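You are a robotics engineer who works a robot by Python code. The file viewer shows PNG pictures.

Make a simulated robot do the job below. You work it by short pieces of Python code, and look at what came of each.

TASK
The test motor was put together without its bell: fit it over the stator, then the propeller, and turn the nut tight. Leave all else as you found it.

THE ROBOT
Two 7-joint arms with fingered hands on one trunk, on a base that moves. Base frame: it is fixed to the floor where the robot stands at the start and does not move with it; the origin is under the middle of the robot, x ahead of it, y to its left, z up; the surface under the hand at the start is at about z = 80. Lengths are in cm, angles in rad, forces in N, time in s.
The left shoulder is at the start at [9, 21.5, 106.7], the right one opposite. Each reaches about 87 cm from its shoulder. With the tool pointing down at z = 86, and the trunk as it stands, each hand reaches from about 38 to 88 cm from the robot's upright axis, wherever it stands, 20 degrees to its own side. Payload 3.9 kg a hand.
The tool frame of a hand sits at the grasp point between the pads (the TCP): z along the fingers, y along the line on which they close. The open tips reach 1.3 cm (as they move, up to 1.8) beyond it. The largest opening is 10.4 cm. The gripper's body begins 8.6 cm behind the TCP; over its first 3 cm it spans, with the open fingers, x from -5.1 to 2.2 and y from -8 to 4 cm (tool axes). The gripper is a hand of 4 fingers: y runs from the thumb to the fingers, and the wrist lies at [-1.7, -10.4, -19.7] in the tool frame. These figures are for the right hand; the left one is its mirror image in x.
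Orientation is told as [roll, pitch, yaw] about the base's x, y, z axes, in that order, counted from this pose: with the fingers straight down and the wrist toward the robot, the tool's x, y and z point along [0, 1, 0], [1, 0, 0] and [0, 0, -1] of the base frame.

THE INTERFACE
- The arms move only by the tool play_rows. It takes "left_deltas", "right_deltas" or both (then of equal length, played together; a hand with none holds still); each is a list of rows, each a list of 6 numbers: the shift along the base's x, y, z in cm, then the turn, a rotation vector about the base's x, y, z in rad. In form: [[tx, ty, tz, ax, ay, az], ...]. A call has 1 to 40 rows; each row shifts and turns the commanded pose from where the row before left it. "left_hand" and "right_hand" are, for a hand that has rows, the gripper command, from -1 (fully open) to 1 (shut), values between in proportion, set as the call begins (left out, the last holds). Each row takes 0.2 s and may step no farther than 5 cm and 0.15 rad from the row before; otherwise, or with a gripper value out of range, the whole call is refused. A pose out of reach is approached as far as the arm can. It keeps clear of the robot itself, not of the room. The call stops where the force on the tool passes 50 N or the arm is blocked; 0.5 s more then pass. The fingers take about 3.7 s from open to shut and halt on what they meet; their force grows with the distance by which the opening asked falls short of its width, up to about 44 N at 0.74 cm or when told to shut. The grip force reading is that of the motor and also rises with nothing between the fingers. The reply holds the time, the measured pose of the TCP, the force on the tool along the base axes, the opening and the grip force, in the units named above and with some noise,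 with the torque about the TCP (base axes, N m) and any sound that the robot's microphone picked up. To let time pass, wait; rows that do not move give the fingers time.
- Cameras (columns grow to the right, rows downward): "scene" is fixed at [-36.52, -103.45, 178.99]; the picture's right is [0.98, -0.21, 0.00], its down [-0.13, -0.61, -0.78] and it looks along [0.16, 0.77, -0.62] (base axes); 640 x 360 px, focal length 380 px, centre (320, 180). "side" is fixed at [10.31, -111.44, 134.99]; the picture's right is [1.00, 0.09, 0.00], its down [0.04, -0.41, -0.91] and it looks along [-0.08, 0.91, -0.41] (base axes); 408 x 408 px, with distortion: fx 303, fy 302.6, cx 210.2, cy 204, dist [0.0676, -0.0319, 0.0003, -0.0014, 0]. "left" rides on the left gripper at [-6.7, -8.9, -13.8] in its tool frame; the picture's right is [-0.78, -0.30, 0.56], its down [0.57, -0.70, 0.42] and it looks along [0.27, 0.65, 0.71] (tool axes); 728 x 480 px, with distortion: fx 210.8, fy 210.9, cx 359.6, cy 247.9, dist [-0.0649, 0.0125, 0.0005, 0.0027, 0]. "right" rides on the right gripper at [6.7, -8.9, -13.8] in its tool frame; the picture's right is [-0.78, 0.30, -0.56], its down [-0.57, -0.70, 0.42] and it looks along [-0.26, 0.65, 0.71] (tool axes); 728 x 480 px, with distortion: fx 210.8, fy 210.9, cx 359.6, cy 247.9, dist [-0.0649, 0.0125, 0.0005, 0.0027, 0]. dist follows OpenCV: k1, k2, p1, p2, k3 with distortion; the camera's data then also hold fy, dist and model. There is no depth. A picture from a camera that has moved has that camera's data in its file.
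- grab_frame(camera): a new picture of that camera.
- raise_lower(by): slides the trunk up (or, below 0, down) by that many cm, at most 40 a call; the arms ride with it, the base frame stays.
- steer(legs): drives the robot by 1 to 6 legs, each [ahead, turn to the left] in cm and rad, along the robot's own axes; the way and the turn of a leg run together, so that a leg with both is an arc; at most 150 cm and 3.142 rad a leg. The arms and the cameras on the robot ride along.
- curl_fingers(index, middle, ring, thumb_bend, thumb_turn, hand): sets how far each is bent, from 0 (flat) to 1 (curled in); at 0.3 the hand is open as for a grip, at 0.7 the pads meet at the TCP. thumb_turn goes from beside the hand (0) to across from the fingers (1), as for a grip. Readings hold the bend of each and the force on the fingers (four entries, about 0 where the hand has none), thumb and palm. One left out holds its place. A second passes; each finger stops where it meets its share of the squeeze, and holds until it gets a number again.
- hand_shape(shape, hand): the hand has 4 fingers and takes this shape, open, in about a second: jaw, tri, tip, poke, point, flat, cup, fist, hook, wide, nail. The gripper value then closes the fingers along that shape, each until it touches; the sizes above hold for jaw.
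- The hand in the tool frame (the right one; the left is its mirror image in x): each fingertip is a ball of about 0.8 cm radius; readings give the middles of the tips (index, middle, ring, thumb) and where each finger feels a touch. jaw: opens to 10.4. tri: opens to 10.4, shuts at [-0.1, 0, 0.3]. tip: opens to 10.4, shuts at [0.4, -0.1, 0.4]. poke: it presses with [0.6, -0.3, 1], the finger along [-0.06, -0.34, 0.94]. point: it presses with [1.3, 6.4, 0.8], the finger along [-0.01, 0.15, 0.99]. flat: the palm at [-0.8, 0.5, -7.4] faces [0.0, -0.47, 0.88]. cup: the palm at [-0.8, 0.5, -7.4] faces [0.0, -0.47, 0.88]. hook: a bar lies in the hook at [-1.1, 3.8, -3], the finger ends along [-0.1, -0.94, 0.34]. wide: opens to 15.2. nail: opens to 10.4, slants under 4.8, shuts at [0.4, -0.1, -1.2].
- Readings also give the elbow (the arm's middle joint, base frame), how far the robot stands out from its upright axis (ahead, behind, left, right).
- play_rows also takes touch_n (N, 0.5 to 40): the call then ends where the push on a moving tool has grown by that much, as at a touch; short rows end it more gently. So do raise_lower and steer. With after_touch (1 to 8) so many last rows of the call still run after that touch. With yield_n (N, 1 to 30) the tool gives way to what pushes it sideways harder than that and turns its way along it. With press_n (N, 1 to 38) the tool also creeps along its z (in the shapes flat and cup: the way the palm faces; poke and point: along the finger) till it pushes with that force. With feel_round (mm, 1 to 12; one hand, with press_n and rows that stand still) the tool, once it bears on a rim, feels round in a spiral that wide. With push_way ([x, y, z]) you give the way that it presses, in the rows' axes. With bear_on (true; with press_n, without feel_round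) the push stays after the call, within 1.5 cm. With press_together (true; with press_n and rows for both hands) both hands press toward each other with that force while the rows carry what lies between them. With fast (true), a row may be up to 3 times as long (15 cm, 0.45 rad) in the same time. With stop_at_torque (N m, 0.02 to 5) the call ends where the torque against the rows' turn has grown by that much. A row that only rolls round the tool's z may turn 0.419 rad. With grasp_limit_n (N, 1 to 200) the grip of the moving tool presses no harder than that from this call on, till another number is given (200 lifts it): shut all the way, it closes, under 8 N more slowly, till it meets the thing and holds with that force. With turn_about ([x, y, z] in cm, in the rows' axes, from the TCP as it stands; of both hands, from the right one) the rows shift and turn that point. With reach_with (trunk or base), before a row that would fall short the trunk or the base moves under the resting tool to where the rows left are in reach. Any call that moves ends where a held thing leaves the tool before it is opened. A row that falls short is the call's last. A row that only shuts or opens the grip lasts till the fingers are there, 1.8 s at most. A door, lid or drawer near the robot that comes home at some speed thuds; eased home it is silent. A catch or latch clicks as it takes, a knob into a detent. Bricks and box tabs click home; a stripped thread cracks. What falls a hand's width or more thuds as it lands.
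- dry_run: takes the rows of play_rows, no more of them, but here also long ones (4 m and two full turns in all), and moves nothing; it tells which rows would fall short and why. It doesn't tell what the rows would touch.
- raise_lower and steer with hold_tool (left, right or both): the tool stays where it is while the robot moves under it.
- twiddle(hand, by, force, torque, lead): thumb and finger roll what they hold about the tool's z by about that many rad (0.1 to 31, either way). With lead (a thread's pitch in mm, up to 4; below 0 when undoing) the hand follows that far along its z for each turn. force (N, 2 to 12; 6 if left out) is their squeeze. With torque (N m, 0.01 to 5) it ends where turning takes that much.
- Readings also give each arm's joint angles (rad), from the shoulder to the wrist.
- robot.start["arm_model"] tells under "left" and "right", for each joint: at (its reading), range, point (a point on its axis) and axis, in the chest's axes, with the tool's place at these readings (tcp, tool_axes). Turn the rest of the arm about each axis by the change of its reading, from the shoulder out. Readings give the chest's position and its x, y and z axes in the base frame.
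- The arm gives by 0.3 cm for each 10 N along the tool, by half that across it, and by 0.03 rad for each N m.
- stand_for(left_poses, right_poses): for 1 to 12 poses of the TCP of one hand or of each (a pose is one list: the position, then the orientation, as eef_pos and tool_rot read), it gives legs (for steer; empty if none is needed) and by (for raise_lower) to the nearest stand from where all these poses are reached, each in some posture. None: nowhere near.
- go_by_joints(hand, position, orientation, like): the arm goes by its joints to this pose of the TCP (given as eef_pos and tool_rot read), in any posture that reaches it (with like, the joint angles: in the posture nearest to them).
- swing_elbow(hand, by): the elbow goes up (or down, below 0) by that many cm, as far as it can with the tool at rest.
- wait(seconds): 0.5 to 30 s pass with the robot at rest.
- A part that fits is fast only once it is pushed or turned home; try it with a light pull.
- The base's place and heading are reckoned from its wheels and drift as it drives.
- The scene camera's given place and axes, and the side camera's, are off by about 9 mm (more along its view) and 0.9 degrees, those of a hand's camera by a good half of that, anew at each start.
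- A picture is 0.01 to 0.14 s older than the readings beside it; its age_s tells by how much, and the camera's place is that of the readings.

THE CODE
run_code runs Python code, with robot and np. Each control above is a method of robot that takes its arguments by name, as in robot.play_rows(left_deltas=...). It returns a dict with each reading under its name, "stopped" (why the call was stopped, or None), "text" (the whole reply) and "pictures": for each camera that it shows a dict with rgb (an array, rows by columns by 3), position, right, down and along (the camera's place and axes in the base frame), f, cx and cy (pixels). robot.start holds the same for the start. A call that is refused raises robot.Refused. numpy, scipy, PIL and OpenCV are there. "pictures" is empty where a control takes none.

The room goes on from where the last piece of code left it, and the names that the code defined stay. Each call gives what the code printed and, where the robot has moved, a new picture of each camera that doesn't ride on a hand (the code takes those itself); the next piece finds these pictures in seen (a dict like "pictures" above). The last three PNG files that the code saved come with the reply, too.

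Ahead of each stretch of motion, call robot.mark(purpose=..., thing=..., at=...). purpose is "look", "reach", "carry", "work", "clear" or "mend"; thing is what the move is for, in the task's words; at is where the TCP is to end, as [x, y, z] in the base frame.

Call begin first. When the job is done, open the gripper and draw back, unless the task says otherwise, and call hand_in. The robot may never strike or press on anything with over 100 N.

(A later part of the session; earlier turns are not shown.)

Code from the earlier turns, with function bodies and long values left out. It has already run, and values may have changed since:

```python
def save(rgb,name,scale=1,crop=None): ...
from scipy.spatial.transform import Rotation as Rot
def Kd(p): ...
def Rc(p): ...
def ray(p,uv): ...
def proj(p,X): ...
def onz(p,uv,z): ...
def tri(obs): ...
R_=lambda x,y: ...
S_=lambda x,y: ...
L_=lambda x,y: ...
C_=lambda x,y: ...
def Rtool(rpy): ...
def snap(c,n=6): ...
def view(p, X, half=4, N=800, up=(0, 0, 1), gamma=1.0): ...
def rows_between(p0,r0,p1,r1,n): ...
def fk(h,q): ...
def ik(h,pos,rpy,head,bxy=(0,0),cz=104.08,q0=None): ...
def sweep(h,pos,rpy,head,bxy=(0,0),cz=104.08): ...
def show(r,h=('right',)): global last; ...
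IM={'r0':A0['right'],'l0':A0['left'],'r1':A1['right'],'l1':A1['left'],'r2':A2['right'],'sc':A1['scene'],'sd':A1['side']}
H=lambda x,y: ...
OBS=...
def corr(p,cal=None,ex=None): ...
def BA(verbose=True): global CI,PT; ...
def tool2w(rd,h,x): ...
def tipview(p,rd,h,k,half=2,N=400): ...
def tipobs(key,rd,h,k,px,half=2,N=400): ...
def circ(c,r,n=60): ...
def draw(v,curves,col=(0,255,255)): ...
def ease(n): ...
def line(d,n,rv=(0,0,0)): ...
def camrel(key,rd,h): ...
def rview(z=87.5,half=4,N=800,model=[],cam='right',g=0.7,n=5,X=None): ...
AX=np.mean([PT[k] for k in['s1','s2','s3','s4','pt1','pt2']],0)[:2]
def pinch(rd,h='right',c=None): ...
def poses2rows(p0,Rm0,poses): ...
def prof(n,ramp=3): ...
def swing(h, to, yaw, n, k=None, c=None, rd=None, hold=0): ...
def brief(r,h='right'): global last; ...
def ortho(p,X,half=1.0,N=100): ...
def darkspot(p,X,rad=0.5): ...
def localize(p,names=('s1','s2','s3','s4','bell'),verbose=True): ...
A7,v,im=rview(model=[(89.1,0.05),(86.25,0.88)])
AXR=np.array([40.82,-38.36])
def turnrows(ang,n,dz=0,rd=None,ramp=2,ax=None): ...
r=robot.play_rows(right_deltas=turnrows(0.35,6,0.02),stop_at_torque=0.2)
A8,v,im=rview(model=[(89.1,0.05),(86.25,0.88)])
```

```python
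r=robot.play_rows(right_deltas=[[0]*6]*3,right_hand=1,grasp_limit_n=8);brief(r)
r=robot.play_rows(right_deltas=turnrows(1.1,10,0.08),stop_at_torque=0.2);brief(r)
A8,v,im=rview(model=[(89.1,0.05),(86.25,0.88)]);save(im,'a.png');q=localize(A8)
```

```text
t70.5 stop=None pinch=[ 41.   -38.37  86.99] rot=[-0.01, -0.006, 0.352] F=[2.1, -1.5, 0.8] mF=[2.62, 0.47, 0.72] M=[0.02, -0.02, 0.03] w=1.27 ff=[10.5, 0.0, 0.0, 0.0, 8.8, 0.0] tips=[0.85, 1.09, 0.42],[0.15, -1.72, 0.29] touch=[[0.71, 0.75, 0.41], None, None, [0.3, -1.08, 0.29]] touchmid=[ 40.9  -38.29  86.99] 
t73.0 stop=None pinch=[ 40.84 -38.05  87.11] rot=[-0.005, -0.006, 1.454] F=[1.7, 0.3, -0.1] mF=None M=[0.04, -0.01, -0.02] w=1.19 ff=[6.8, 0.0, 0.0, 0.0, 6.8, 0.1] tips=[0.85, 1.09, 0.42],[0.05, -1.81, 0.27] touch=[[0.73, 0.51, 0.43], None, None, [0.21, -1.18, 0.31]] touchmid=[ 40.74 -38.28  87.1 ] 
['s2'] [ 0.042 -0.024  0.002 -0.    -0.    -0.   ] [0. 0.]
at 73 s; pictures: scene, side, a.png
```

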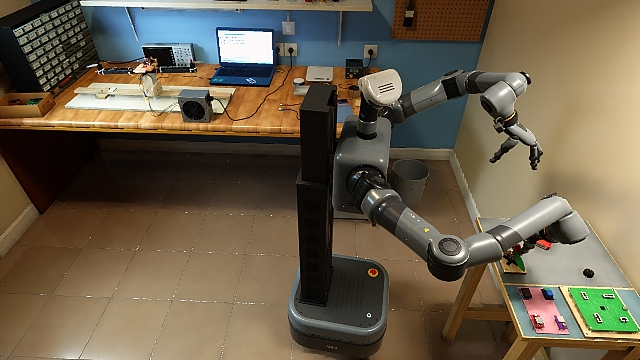

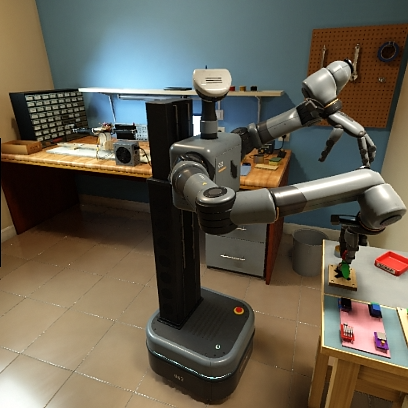

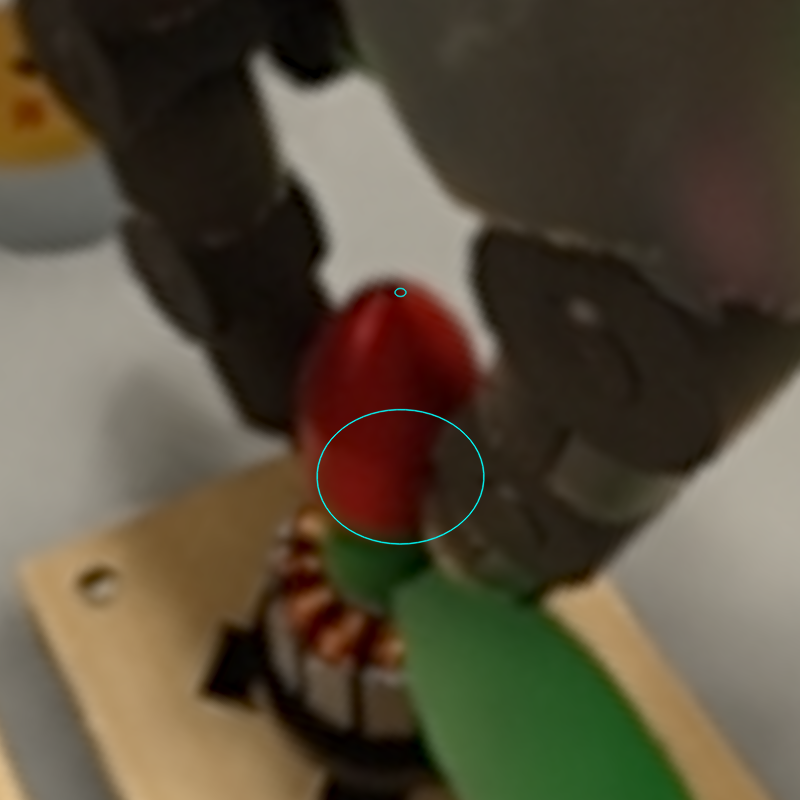

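```python
AXR=np.array([40.81,-38.33])
rows=turnrows(1.15,10,0.2)+[[0]*6]*3
print(robot.dry_run(right_deltas=rows)['text'])
r=robot.play_rows(right_deltas=rows,stop_at_torque=0.2);brief(r);print(r['right_joint angles'])
def nutview():
    p=snap('right',5);p['rd']=last;q=localize(p);v=view(q,[*AX,87],3,600,gamma=0.6)
    return p,draw(v,[circ([*AX,z],rr) for z,rr in[(89.1,0.05),(86.25,0.88)]])
A9,im=nutview();save(im,'a.png');save(A9['rgb'],'r.png',2)
```

```text
every row is in reach
right fingertips at the last pose, as now bent (base frame): [[39.2, -38.0, 87.2], [41.4, -37.1, 93.3], [42.6, -35.5, 94.0], [42.1, -38.9, 87.3]]
t75.6 stop=None pinch=[ 40.49 -38.2   87.06] rot=[-0.006, -0.003, 2.596] F=[1.7, -1.2, -2.1] mF=[1.72, -0.87, -1.98] M=[-0.01, 0.03, 0.03] w=1.18 ff=[6.0, 0.1, 0.0, 0.0, 7.8, 0.0] tips=[0.85, 0.94, 0.46],[0.02, -1.87, 0.31] touch=[[0.66, 0.51, 0.35], None, None, [0.11, -1.19, 0.41]] touchmid=[ 40.7  -38.32  87.04] 
[1.515, 0.836, -1.286, 1.237, 2.199, -2.005, -2.168]
['s3', 's4'] [ 0.004 -0.036 -0.054 -0.001 -0.    -0.001] [ 0.1 -0.2 -0.3  0.3]
at 76 s; pictures: scene, side, a.png, r.png
```

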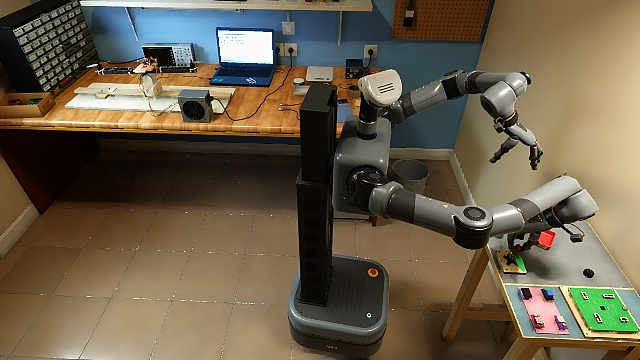

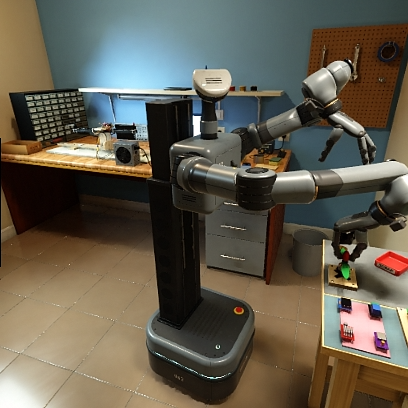

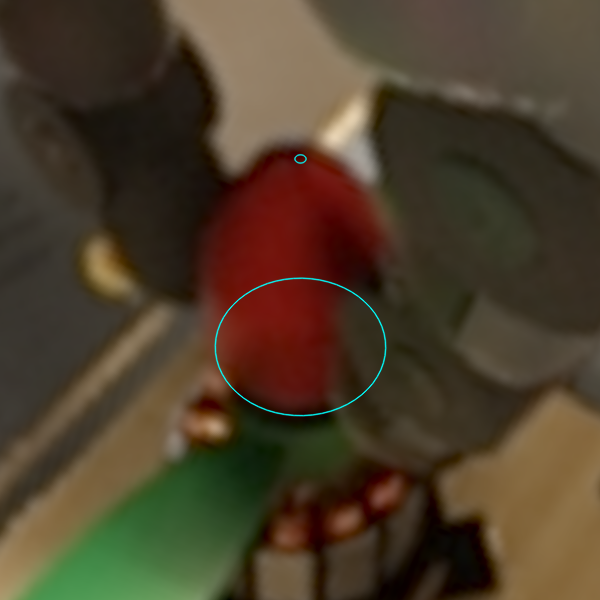

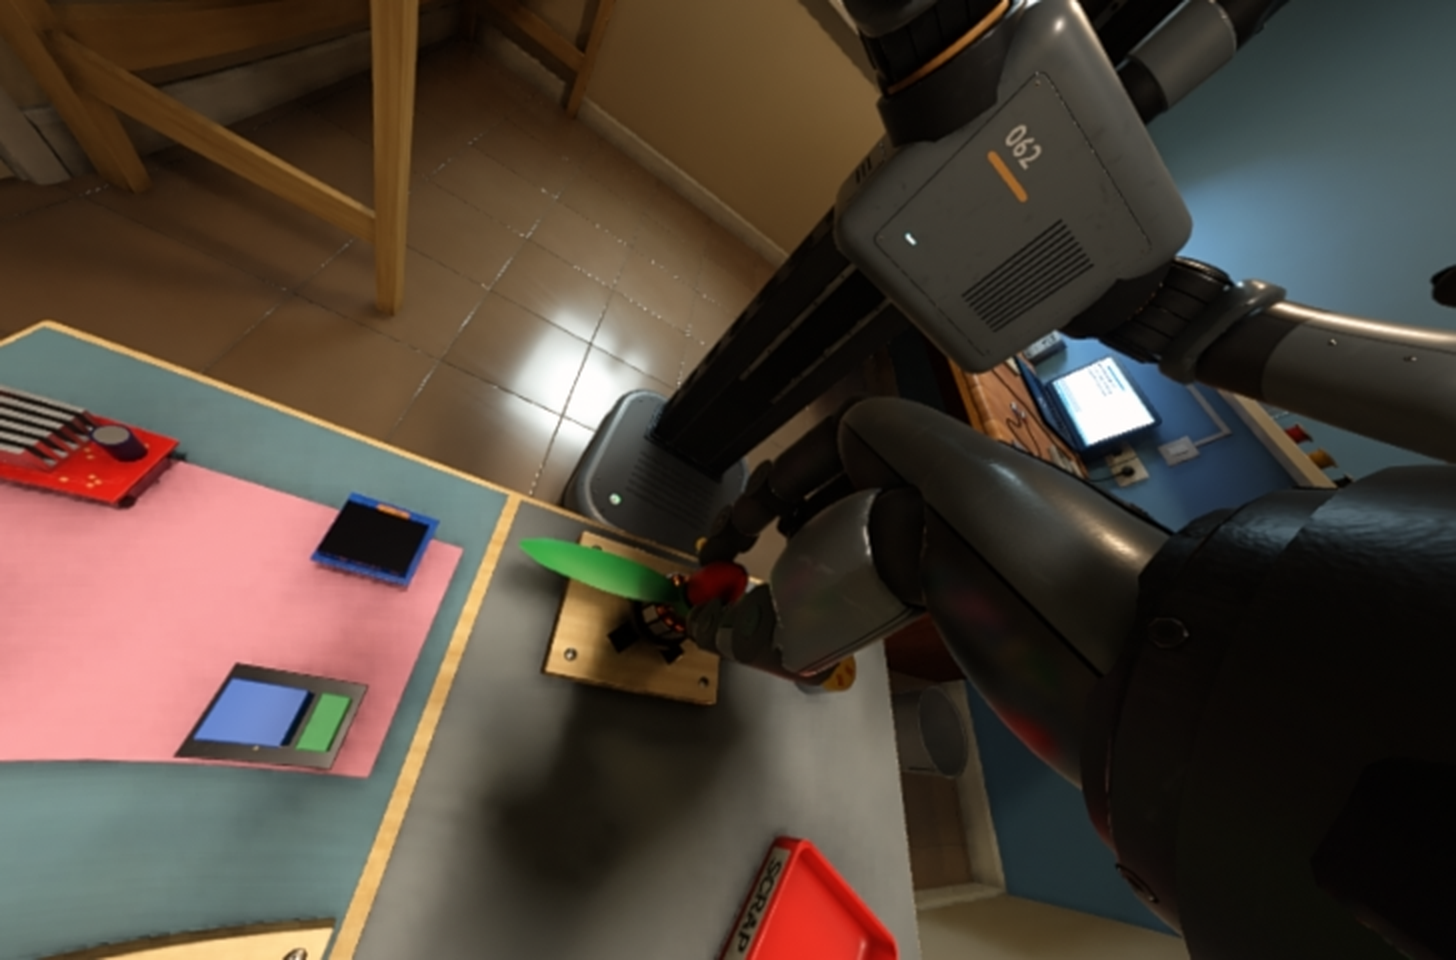

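```python
IM['r9']=A9;OBS['s3']['r9']=H(570.5,654);OBS['s4']['r9']=H(704,682);OBS['T3']['r9']=H(46,321)
CN=np.array([0.37,-0.18,0.36]);AXR=np.array([40.82,-38.35])
Z0=[[0]*6]
def regrip(z,yaw,lim=9):
    r=robot.play_rows(right_deltas=Z0*2,right_hand=0.45);brief(r)
    r=robot.play_rows(right_deltas=swing('right',[*AXR,z],yaw,24,k=3,c=CN));brief(r)
    err=np.r_[AXR,z]-pinch(r,'right',CN);print('   err',err)
    p,im=nutview()
    assert r['stopped'] is None and np.linalg.norm(err)<0.35
    r=robot.play_rows(right_deltas=[list(err*0.6)+[0,0,0]]+Z0*5,right_hand=1,grasp_limit_n=lim);brief(r)
    return p,im
p,im1=regrip(87.05,-0.6)
r=robot.play_rows(right_deltas=turnrows(3.1,24,0.3,ramp=3)+Z0*3,stop_at_torque=0.2);brief(r)
p,im2=nutview();save(np.hstack([im1,im2]),'a.png')
```

```text
t77.1 stop=None pinch=[ 40.37 -38.14  87.19] rot=[-0.006, -0.003, 2.596] F=[0.6, 0.2, 0.1] mF=[0.6, -0.39, -0.78] M=[0.0, 0.0, 0.04] w=2.89 ff=[0.0, 0.0, 0.0, 0.0, 0.0, 0.0] tips=[0.98, 2.1, 0.44],[0.02, -2.26, 0.28] touch=None 
t82.4 stop=None pinch=[ 40.97 -38.43  87.26] rot=[0.002, -0.001, -0.597] F=[0.7, -0.2, 0.4] mF=None M=[-0.02, 0.0, 0.01] w=2.89 ff=[0.0, 0.1, 0.1, 0.0, 0.1, 0.1] tips=[0.98, 2.1, 0.44],[0.02, -2.26, 0.28] touch=None 
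   err [-0.07   0.052 -0.211]
['s1', 'bell'] [ 0.06   0.067 -0.046  0.    -0.     0.001] [-0.1 -0.2 -0.   0.1]
t84.0 stop=None pinch=[ 41.02 -38.47  87.1 ] rot=[0.0, 0.0, -0.597] F=[0.9, -0.9, -0.1] mF=[0.44, 0.04, 0.24] M=[-0.01, -0.01, -0.02] w=1.29 ff=[3.6, 0.0, 0.0, 0.0, 2.7, 0.1] tips=[0.83, 1.07, 0.34],[-0.03, -1.89, 0.26] touch=[[0.57, 0.42, 0.48], None, None, [0.07, -1.18, 0.3]] touchmid=[ 40.75 -38.37  87.07] 
t89.5 stop=None pinch=[ 40.58 -38.18  87.11] rot=[0.002, 0.003, 2.5] F=[1.3, -1.0, 0.1] mF=[1.17, -0.27, 0.51] M=[0.06, 0.02, 0.0] w=1.34 ff=[2.7, 0.0, 0.1, 0.0, 3.7, 0.1] tips=[0.83, 1.07, 0.34],[-0.03, -1.89, 0.26] touch=[[0.75, 0.51, 0.42], None, None, [0.17, -1.19, 0.31]] touchmid=[ 40.73 -38.38  87.11] 
['s3', 's4'] [-0.042 -0.198  0.009 -0.001  0.    -0.   ] [-0.2 -0.5  0.1  0.4]
at 90 s; pictures: scene, side, a.png
```

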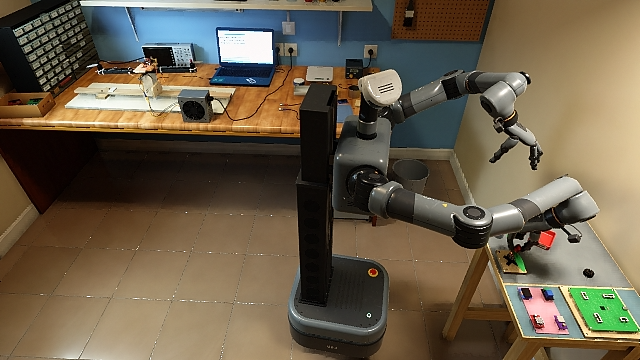

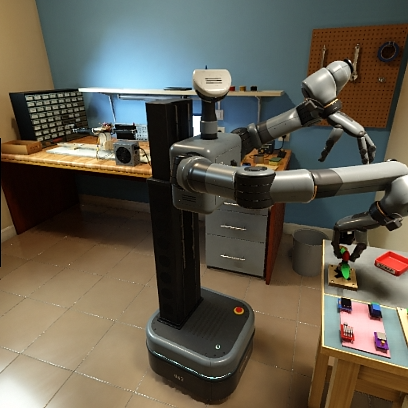

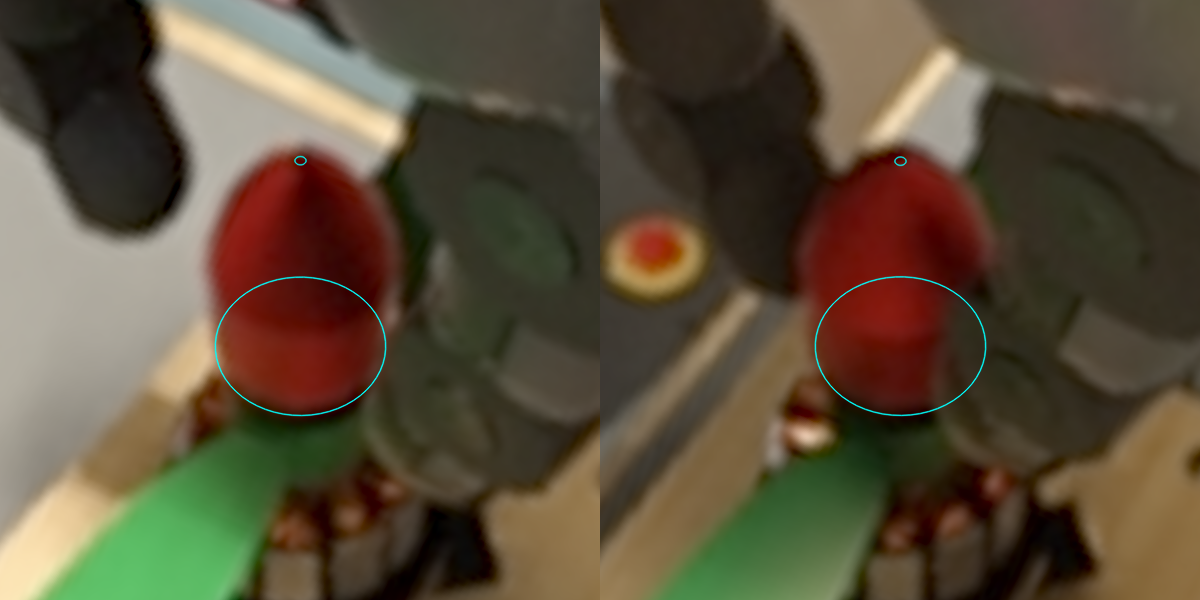

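```python
r=robot.play_rows(right_deltas=[[0,0,0.13,0,0,0]]*2+Z0*3,right_hand=1,grasp_limit_n=12);brief(r)
p,im2=nutview();save(im2,'a.png')
```

```text
t90.7 stop=None pinch=[ 40.65 -38.18  87.3 ] rot=[0.004, 0.004, 2.499] F=[-0.9, -0.6, -1.8] mF=[-0.98, -0.65, -1.11] M=[0.02, 0.02, 0.0] w=1.25 ff=[4.9, 0.0, 0.0, 0.0, 4.5, 0.0] tips=[0.83, 1.07, 0.34],[-0.08, -1.77, 0.34] touch=[[0.68, 0.44, 0.38], None, None, [0.17, -1.09, 0.26]] touchmid=[ 40.81 -38.35  87.34] 
['s3', 's4'] [-0.074 -0.104  0.042 -0.     0.    -0.   ] [-0.6 -0.5  0.4  0.2]
at 91 s; pictures: scene, side, a.png
```

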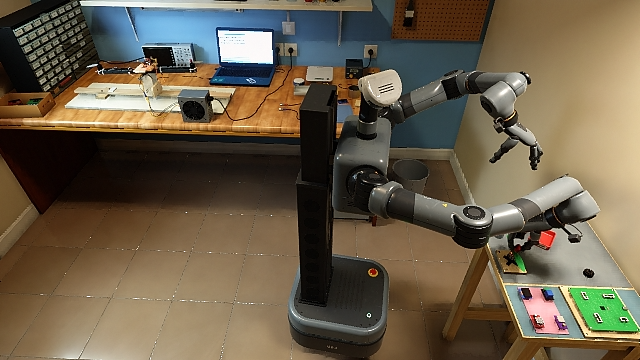

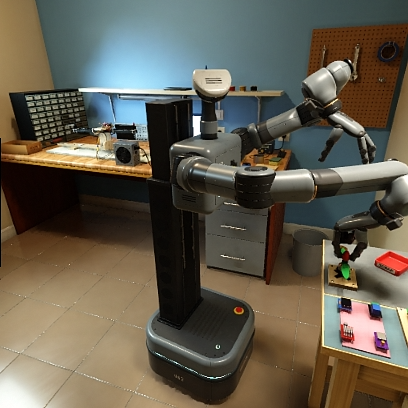

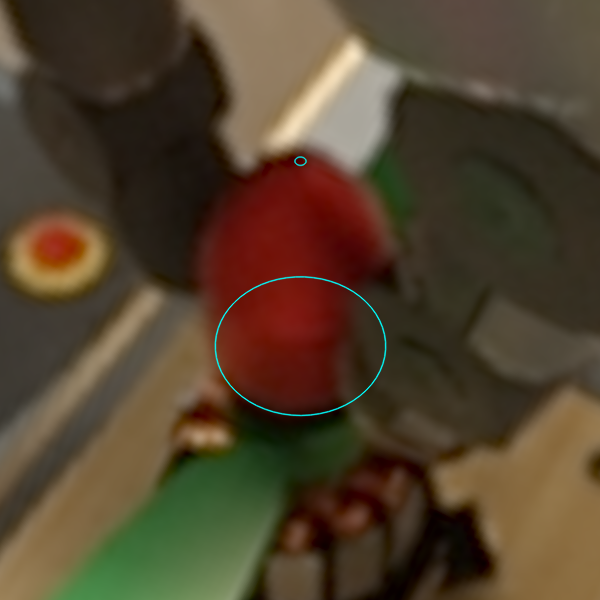

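```python
def undo_rows(ang=3.1,dz=0.3,pull=0.3):
    rows=turnrows(ang,24,dz,ramp=3)
    for i in(-1,-2,-3):rows[i][2]+=pull/3
    return rows+Z0*3
p,im1=regrip(86.95,-0.6,lim=15)
r=robot.play_rows(right_deltas=undo_rows(),stop_at_torque=0.2);brief(r)
p,im2=nutview();save(np.hstack([im1,im2]),'a.png')
```

```text
t92.2 stop=None pinch=[ 40.63 -38.11  87.39] rot=[0.002, 0.001, 2.501] F=[0.5, -0.5, 0.6] mF=[-0.12, -0.3, -0.81] M=[0.04, 0.01, 0.02] w=3.02 ff=[0.0, 0.1, 0.0, 0.0, 0.1, 0.1] tips=[0.8, 2.13, 0.37],[0.04, -2.45, 0.29] touch=None 
t97.3 stop=None pinch=[ 40.86 -38.49  86.89] rot=[0.001, -0.003, -0.598] F=[0.8, -0.3, 0.0] mF=None M=[0.02, 0.0, -0.01] w=3.02 ff=[0.0, 0.1, 0.1, 0.1, 0.0, 0.1] tips=[0.9, 2.16, 0.43],[0.04, -2.45, 0.29] touch=None 
   err [0.039 0.113 0.06 ]
['s1', 'bell'] [-0.058 -0.053 -0.045 -0.     0.    -0.   ] [-0.  -0.   0.   0.1]
t99.7 stop=None pinch=[ 40.64 -38.3   87.04] rot=[-0.001, -0.002, -0.597] F=[0.2, 1.8, -0.1] mF=[-0.18, 1.92, -0.35] M=[0.03, 0.01, -0.01] w=1.29 ff=[13.0, 0.0, 0.1, 0.0, 13.8, 0.0] tips=[0.8, 1.18, 0.29],[-0.21, -1.46, 0.3] touch=[[0.66, 0.68, 0.29], None, None, [0.05, -0.9, 0.27]] touchmid=[ 40.61 -38.33  87.12] 
t105.2 stop=None pinch=[ 41.19 -38.48  87.2 ] rot=[0.006, -0.002, 2.501] F=[-4.2, 3.3, -5.8] mF=[-4.65, 2.49, -5.22] M=[0.02, 0.03, -0.04] w=1.3 ff=[15.1, 0.1, 0.0, 0.0, 10.0, 0.0] tips=[0.79, 1.48, 0.4],[0.03, -1.21, 0.11] touch=[[0.69, 1.03, 0.4], None, None, [0.1, -0.56, 0.22]] touchmid=[ 40.91 -38.29  87.25] 
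['s3', 's4'] [-0.048 -0.068  0.037 -0.     0.    -0.   ] [-0.3 -0.4  0.3  0.3]
at 105 s; pictures: scene, side, a.png
```

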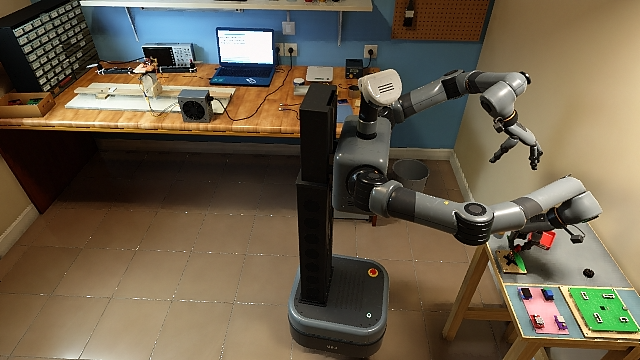

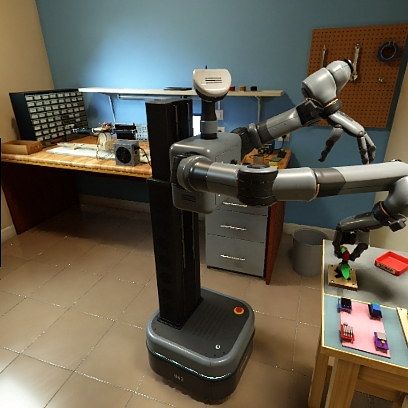

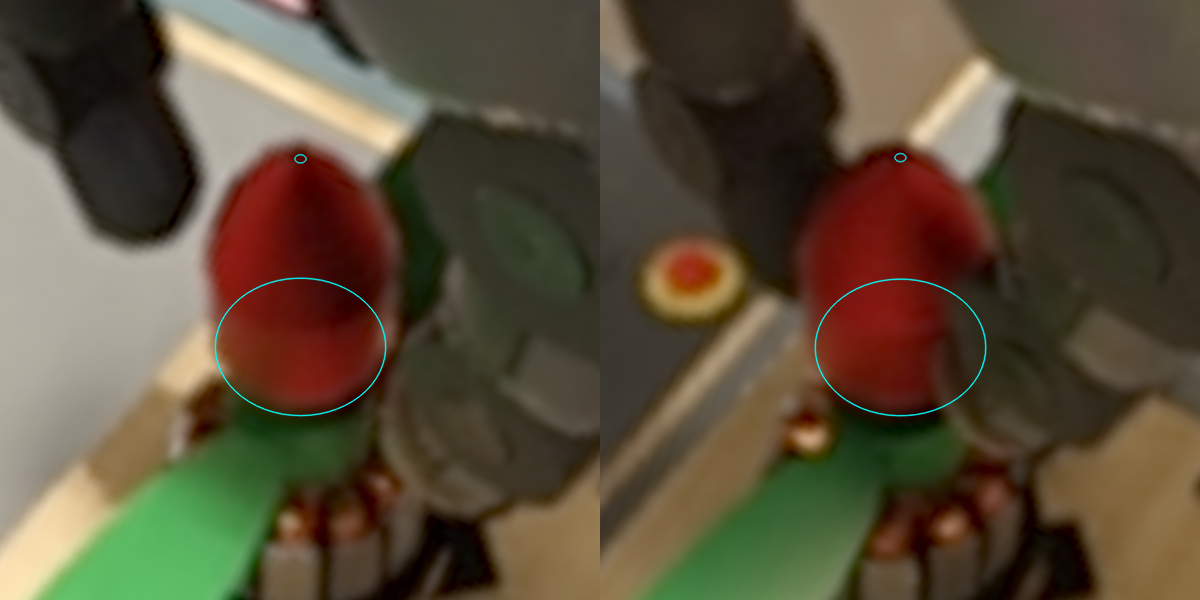

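```python
def ideal(z,yaw,c=None):
    c=CN if c is None else c
    return {'right_eef_pos':np.r_[AXR,z]-Rtool([0,0,yaw])@c,'right_tool_rot':[0,0,yaw]}
def undo_rows(ang=3.1,dz=0.2,pull=0.25):
    rows=turnrows(ang,24,dz,ramp=3,rd=ideal(87,-0.6))
    for i in(-1,-2,-3):rows[i][2]+=pull/3
    return rows+Z0*3
def regrip(z,yaw,lim=9):
    r=robot.play_rows(right_deltas=Z0*2,right_hand=0.45);
    globals()['last']=r
    r=robot.play_rows(right_deltas=swing('right',[*AXR,z],yaw,24,k=3,c=CN));brief(r)
    err=np.r_[AXR,z]-pinch(r,'right',CN);print('   err',err)
    p,im=nutview()
    assert r['stopped'] is None and np.linalg.norm(err)<0.4
    cr=np.where(np.abs(err)>0.13,err*0.5,0)
    r=robot.play_rows(right_deltas=[list(cr)+[0,0,0]]+Z0*5,right_hand=1,grasp_limit_n=lim);brief(r)
    return p,im
p,im1=regrip(87.05,-0.6,lim=12)
r=robot.play_rows(right_deltas=undo_rows(),stop_at_torque=0.2);brief(r)
p,im2=nutview();save(np.hstack([im1,im2]),'a.png')
```

```text
t113.0 stop=None pinch=[ 41.09 -38.52  87.52] rot=[-0.005, -0.002, -0.599] F=[0.8, 0.6, -0.3] mF=None M=[-0.04, 0.01, 0.01] w=2.88 ff=[0.1, 0.0, 0.0, 0.0, 0.1, 0.0] tips=[0.94, 2.2, 0.47],[-0.16, -2.19, 0.33] touch=None 
   err [-0.19   0.145 -0.468]
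['s1', 's2', 'bell'] [ 0.037  0.052 -0.033  0.    -0.    -0.   ] [-0.3 -0.1  0.   0.   0.1 -0. ]
Traceback (most recent call last):
  File "code31", line 19, in <module>
    p,im1=regrip(87.05,-0.6,lim=12)
          ~~~~~~^^^^^^^^^^^^^^^^^^^
  File "code31", line 15, in regrip
    assert r['stopped'] is None and np.linalg.norm(err)<0.4
           ^^^^^^^^^^^^^^^^^^^^^^^^^^^^^^^^^^^^^^^^^^^^^^^^
AssertionError
at 113 s; pictures: scene, side
```

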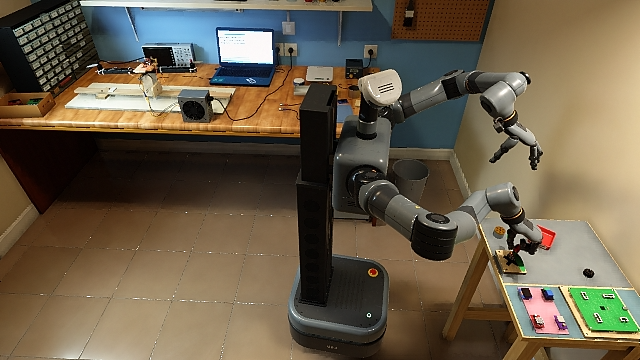

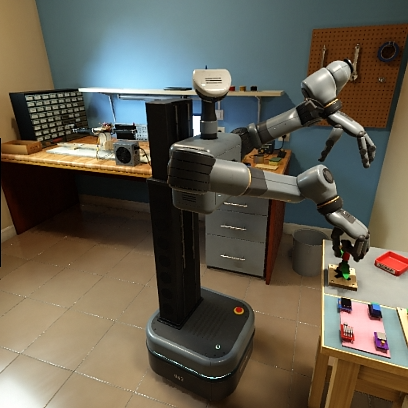

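```python
print(last['right_joint angles'],last['right_elbow'],last['chest position'])
r=robot.play_rows(right_deltas=[[-0.07,0.055,-0.22,0.002,0.001,0]]*2+Z0*5,right_hand=1,grasp_limit_n=12);brief(r)
p,im1=nutview()
r=robot.play_rows(right_deltas=undo_rows(),stop_at_torque=0.2);brief(r);print(last['right_joint angles'])
p,im2=nutview();save(np.hstack([im1,im2]),'a.png')
```

```text
[1.7, 1.412, -1.737, 2.255, 1.021, -1.141, 1.571] [0.94, -50.08, 115.02] [-3.8, 0.63, 104.02]
t114.8 stop=None pinch=[ 40.9  -38.31  87.12] rot=[-0.002, 0.011, -0.596] F=[0.8, 0.9, -0.2] mF=[1.01, 0.32, 0.09] M=[0.01, 0.0, 0.01] w=1.45 ff=[5.5, 0.1, 0.1, 0.0, 5.0, 0.0] tips=[0.79, 1.19, 0.36],[-0.01, -1.75, 0.17] touch=[[0.7, 0.6, 0.34], None, None, [0.09, -0.98, 0.19]] touchmid=[ 40.83 -38.26  87.22] 
['s1', 's2', 'bell'] [ 0.013  0.063 -0.002  0.    -0.     0.001] [-0.3  0.   0.2 -0.2 -0.   0.1]
t120.5 stop=None pinch=[ 40.77 -38.33  87.16] rot=[-0.006, 0.005, 2.502] F=[-2.3, -1.9, -4.8] mF=[-2.69, -1.86, -4.91] M=[0.03, 0.03, -0.03] w=1.32 ff=[11.3, 0.0, 0.0, 0.0, 10.0, 0.1] tips=[0.79, 1.19, 0.36],[-0.01, -1.52, 0.21] touch=[[0.81, 0.61, 0.37], None, None, [0.12, -0.85, 0.19]] touchmid=[ 40.74 -38.4   87.24] 
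[1.541, 0.852, -1.333, 1.225, 2.244, -1.948, -2.117]
['s4'] [ 0.021 -0.033 -0.021 -0.    -0.    -0.   ] [-0.  0.]
at 121 s; pictures: scene, side, a.png
```

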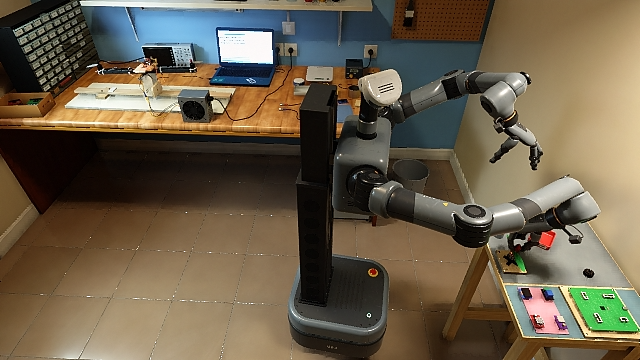

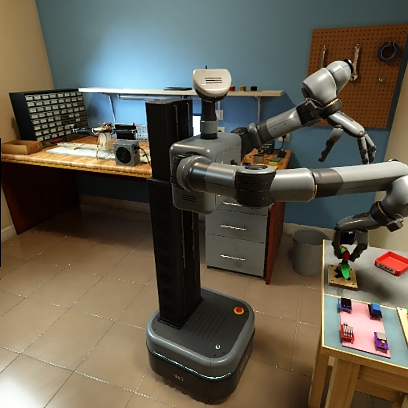

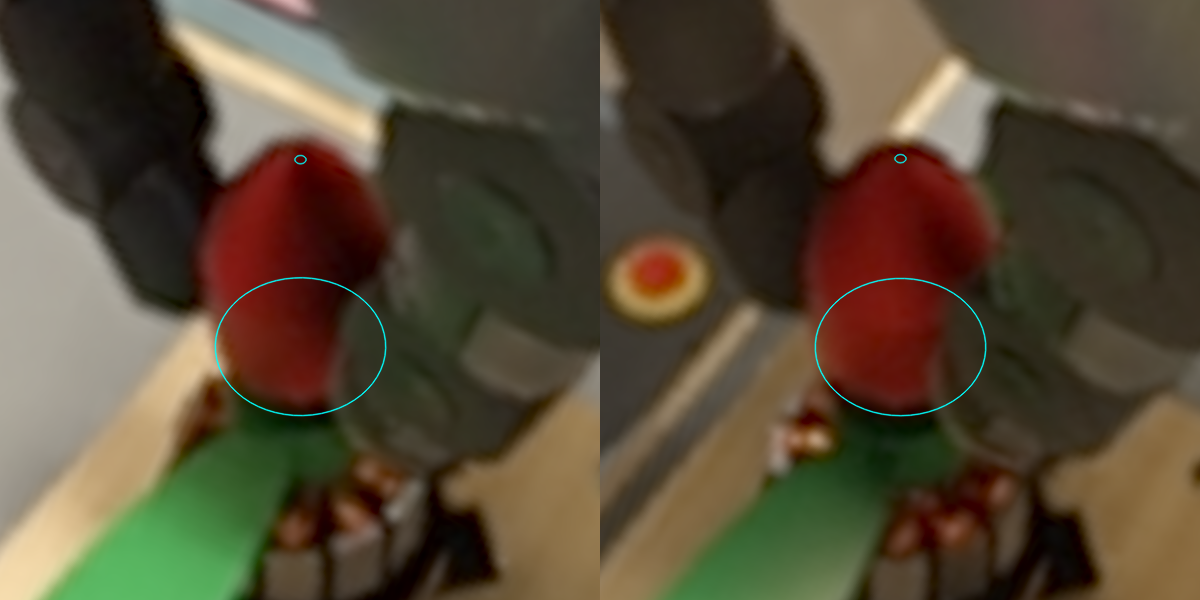

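```python
def back(ang,dz,lim,y0=2.5):
    rows=turnrows(ang,24,0,ramp=3,rd=ideal(87,y0))
    for i in range(8):rows[8+i][2]+=dz/8
    r=robot.play_rows(right_deltas=Z0,right_hand=0.45)
    r=robot.play_rows(right_deltas=rows);brief(r)
    err=AXR-pinch(r,'right',CN)[:2];print('   err',err)
    p,im=nutview()
    assert r['stopped'] is None and np.linalg.norm(err)<0.4
    cr=np.where(np.abs(err)>0.1,err*0.5,0)
    r=robot.play_rows(right_deltas=[list(cr)+[0,0,0,0]]+Z0*5,right_hand=1,grasp_limit_n=lim);brief(r)
    return im
ims=[];lastdz=0.45;NST=4
for i in range(2):
    ims.append(back(-3.1,-lastdz+0.03,12))
    r=robot.play_rows(right_deltas=undo_rows(dz=0.15,pull=0.2),stop_at_torque=0.2);brief(r);lastdz=0.35;NST+=1
    if r['stopped'] or r['right_mean force'][2]>-1.2:break
ims.append(nutview()[1]);save(np.hstack(ims),'a.png');print(NST)
```

```text
t128.1 stop=None pinch=[ 40.94 -38.31  87.08] rot=[-0.005, 0.009, -0.601] F=[-0.5, 1.0, 0.6] mF=None M=[-0.01, 0.01, -0.02] w=2.86 ff=[0.1, 0.0, 0.1, 0.0, 0.0, 0.1] tips=[0.9, 2.12, 0.45],[0.05, -2.34, 0.18] touch=None 
   err [-0.047 -0.067]
['s1', 'bell'] [ 0.02   0.014 -0.054  0.    -0.    -0.001] [-0.3  0.1  0.1 -0.1]
t130.2 stop=None pinch=[ 40.97 -38.28  87.08] rot=[-0.005, 0.009, -0.599] F=[0.2, 1.3, -0.5] mF=[-0.16, 0.67, 0.02] M=[-0.01, -0.02, -0.03] w=1.05 ff=[10.9, 0.1, 0.1, 0.1, 11.8, 0.1] tips=[0.79, 1.09, 0.39],[-0.14, -1.59, 0.3] touch=[[0.66, 0.6, 0.37], None, None, [0.08, -0.96, 0.28]] touchmid=[ 40.9  -38.25  87.11] 
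t135.7 stop=None pinch=[ 40.73 -38.42  87.24] rot=[-0.004, 0.002, 2.497] F=[-3.8, -1.3, -3.3] mF=[-3.12, -1.11, -3.07] M=[0.04, 0.02, -0.04] w=1.07 ff=[12.2, 0.0, 0.0, 0.0, 9.7, 0.0] tips=[0.82, 1.14, 0.41],[-0.06, -1.61, 0.3] touch=[[0.66, 0.75, 0.4], None, None, [0.04, -1.1, 0.33]] touchmid=[ 40.81 -38.43  87.23] 
t143.1 stop=None pinch=[ 40.81 -38.4   87.25] rot=[0.002, 0.004, -0.598] F=[0.6, 0.1, 0.4] mF=None M=[0.0, 0.0, 0.02] w=2.78 ff=[0.1, 0.0, 0.0, 0.1, 0.0, 0.0] tips=[0.95, 2.11, 0.46],[0.04, -2.28, 0.36] touch=None 
   err [0.091 0.021]
['s1', 'bell'] [ 0.109  0.124 -0.012  0.001 -0.001  0.   ] [-0.1 -0.1 -0.   0. ]
t145.3 stop=None pinch=[ 40.85 -38.36  87.24] rot=[0.0, 0.003, -0.596] F=[0.9, 0.5, 0.7] mF=[0.39, 0.38, 0.3] M=[0.0, -0.02, 0.01] w=1.27 ff=[10.5, 0.0, 0.1, 0.1, 10.6, 0.0] tips=[0.87, 1.1, 0.38],[-0.14, -1.6, 0.36] touch=[[0.63, 0.63, 0.39], None, None, [0.1, -0.97, 0.22]] touchmid=[ 40.77 -38.34  87.3 ] 
t150.8 stop=None pinch=[ 40.53 -38.31  87.38] rot=[-0.008, 0.005, 2.499] F=[-2.7, -2.5, -4.5] mF=[-2.73, -1.46, -4.72] M=[0.04, 0.06, -0.02] w=1.21 ff=[11.0, 0.1, 0.1, 0.0, 9.9, 0.0] tips=[0.87, 1.1, 0.38],[-0.04, -1.6, 0.31] touch=[[0.73, 0.71, 0.4], None, None, [0.03, -1.03, 0.24]] touchmid=[ 40.58 -38.34  87.42] 
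['s4'] [ 0.014 -0.025 -0.016 -0.    -0.    -0.   ] [-0.  0.]
6
at 151 s; pictures: scene, side, a.png
```

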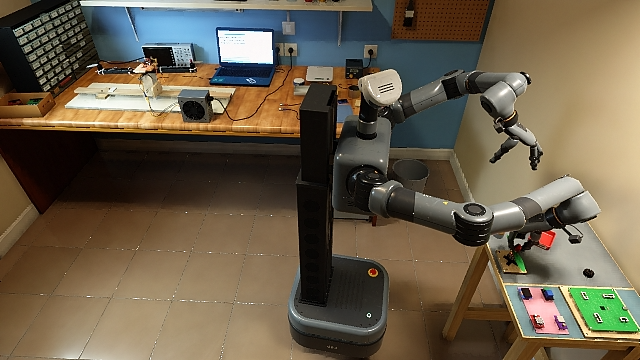

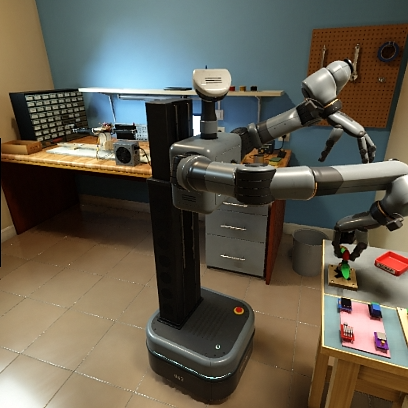

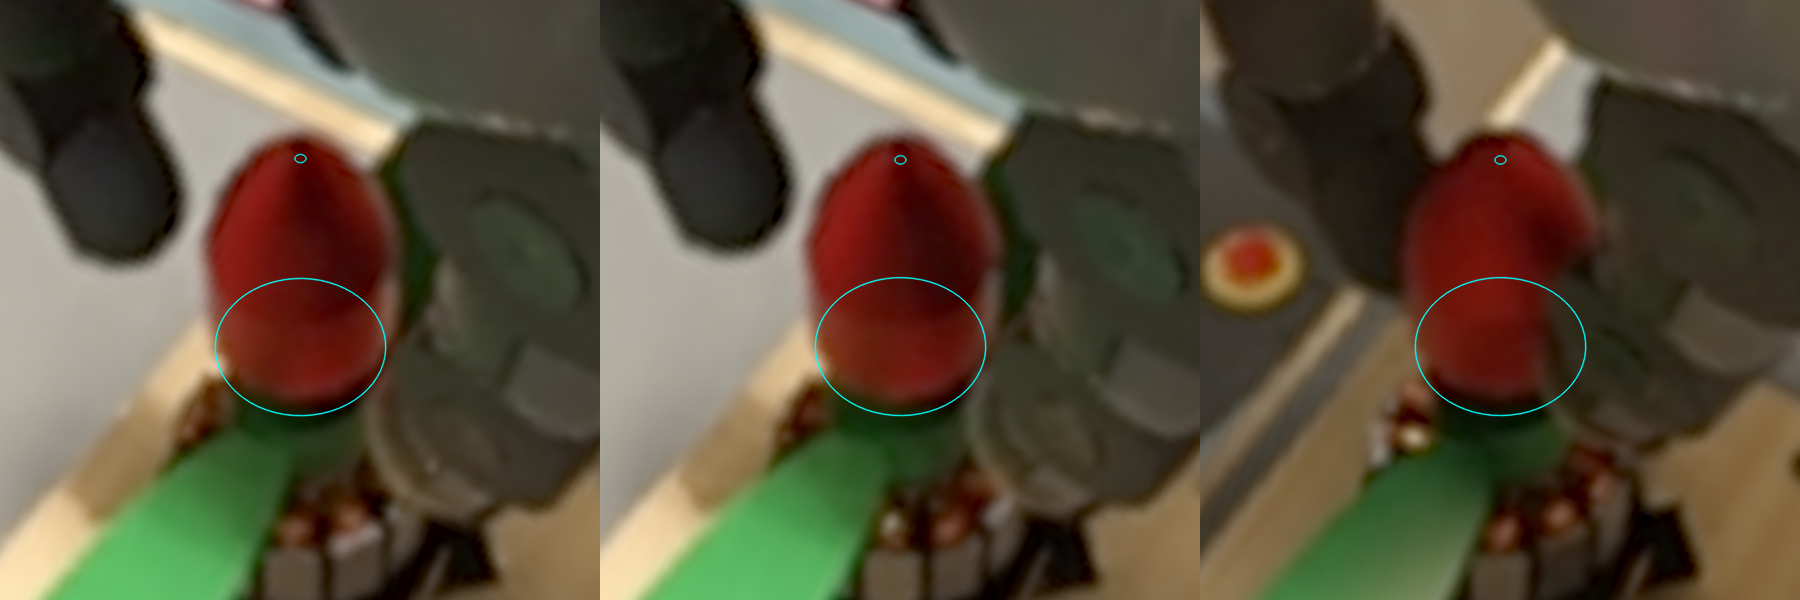

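```python
ims=[]
for i in range(3):
    ims.append(back(-3.1,-lastdz+0.03,12))
    r=robot.play_rows(right_deltas=undo_rows(dz=0.15,pull=0.2),stop_at_torque=0.2);brief(r);lastdz=0.35;NST+=1
    if r['stopped'] or r['right_mean force'][2]>-1.2:break
ims.append(nutview()[1]);save(np.hstack(ims[-3:]),'a.png');print(NST)
```

```text
t157.6 stop=None pinch=[ 40.99 -38.26  87.32] rot=[0.001, 0.006, -0.595] F=[0.3, 0.3, 0.7] mF=None M=[0.02, -0.01, 0.0] w=2.93 ff=[0.0, 0.0, 0.1, 0.1, 0.0, 0.0] tips=[0.93, 2.12, 0.38],[0.1, -2.28, 0.2] touch=None 
   err [-0.097 -0.119]
['s1', 'bell'] [ 0.095 -0.036  0.01  -0.    -0.001  0.001] [ 0.1 -0.2 -0.   0.1]
t159.7 stop=None pinch=[ 40.81 -38.37  87.23] rot=[0.003, 0.007, -0.592] F=[0.0, 1.9, -0.1] mF=[0.48, 1.85, 0.27] M=[-0.01, 0.0, -0.02] w=1.0 ff=[11.4, 0.0, 0.0, 0.1, 11.6, 0.0] tips=[0.81, 1.12, 0.37],[-0.08, -1.6, 0.33] touch=[[0.6, 0.54, 0.36], None, None, [0.13, -0.96, 0.26]] touchmid=[ 40.71 -38.33  87.28] 
t165.2 stop=None pinch=[ 40.73 -38.28  87.4 ] rot=[-0.006, 0.006, 2.5] F=[-2.0, 1.2, -7.2] mF=[-2.41, 0.75, -4.86] M=[0.02, 0.02, -0.06] w=1.01 ff=[11.7, 0.0, 0.0, 0.0, 9.3, 0.0] tips=[0.82, 1.22, 0.56],[-0.03, -1.67, 0.24] touch=[[0.71, 0.74, 0.54], None, None, [0.08, -0.98, 0.27]] touchmid=[ 40.74 -38.3   87.35] 
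t172.7 stop=None pinch=[ 40.99 -38.38  87.35] rot=[0.001, 0.009, -0.599] F=[-0.4, 0.2, -0.5] mF=None M=[0.01, -0.02, 0.03] w=2.93 ff=[0.1, 0.0, 0.1, 0.1, 0.0, 0.0] tips=[0.87, 2.11, 0.45],[0.03, -2.4, 0.28] touch=None 
   err [-0.097  0.001]
['s1', 'bell'] [ 0.047 -0.081 -0.025 -0.    -0.    -0.   ] [-0.1 -0.   0.1 -0. ]
t175.1 stop=None pinch=[ 41.   -38.35  87.33] rot=[-0.001, 0.009, -0.597] F=[-0.6, -0.2, -0.1] mF=[0.27, 0.35, 0.13] M=[0.01, 0.0, 0.0] w=1.2 ff=[4.5, 0.0, 0.0, 0.0, 4.3, 0.0] tips=[0.89, 1.12, 0.4],[-0.17, -1.77, 0.29] touch=[[0.63, 0.52, 0.37], None, None, [0.04, -1.1, 0.25]] touchmid=[ 40.82 -38.29  87.38] 
t180.5 stop=None pinch=[ 40.84 -38.25  87.5 ] rot=[-0.006, 0.004, 2.5] F=[-3.1, 0.3, -4.7] mF=[-2.97, -0.62, -3.89] M=[0.03, 0.02, -0.02] w=1.14 ff=[11.0, 0.0, 0.0, 0.0, 9.1, 0.0] tips=[0.82, 1.22, 0.39],[0.01, -1.59, 0.32] touch=[[0.7, 0.72, 0.35], None, None, [0.12, -0.97, 0.28]] touchmid=[ 40.85 -38.28  87.54] 
t187.7 stop=None pinch=[ 41.06 -38.31  87.37] rot=[-0.001, 0.006, -0.598] F=[-0.4, -0.3, -0.3] mF=None M=[0.03, 0.0, 0.0] w=2.82 ff=[0.1, 0.0, 0.1, 0.1, 0.0, 0.1] tips=[0.82, 2.11, 0.36],[-0.01, -2.33, 0.27] touch=None 
   err [-0.168 -0.068]
['s1', 's2', 'bell'] [ 0.004 -0.011  0.002 -0.     0.    -0.   ] [-0.2  0.   0.1 -0.   0.1  0. ]
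t189.9 stop=None pinch=[ 40.87 -38.25  87.39] rot=[-0.001, 0.006, -0.597] F=[1.7, 1.7, 0.0] mF=[1.41, 1.11, -0.16] M=[0.03, -0.05, -0.05] w=1.13 ff=[12.5, 0.0, 0.1, 0.0, 11.6, 0.0] tips=[0.88, 1.08, 0.37],[-0.03, -1.59, 0.34] touch=[[0.59, 0.69, 0.36], None, None, [0.04, -1.01, 0.34]] touchmid=[ 40.78 -38.28  87.4 ] 
t195.4 stop=None pinch=[ 40.74 -38.44  87.9 ] rot=[-0.006, 0.007, 2.501] F=[0.5, -0.9, -0.8] mF=[0.21, 0.12, -0.1] M=[0.02, 0.0, 0.01] w=1.14 ff=[12.9, 0.0, 0.0, 0.1, 12.9, 0.0] tips=[0.88, 1.08, 0.37],[-0.03, -1.59, 0.34] touch=[[0.58, 0.59, 0.32], None, None, [0.17, -1.05, 0.34]] touchmid=[ 40.85 -38.51  87.93] 
['s4'] [ 0.026 -0.072 -0.036 -0.001 -0.    -0.   ] [-0.1  0. ]
9
at 195 s; pictures: scene, side, a.png
```

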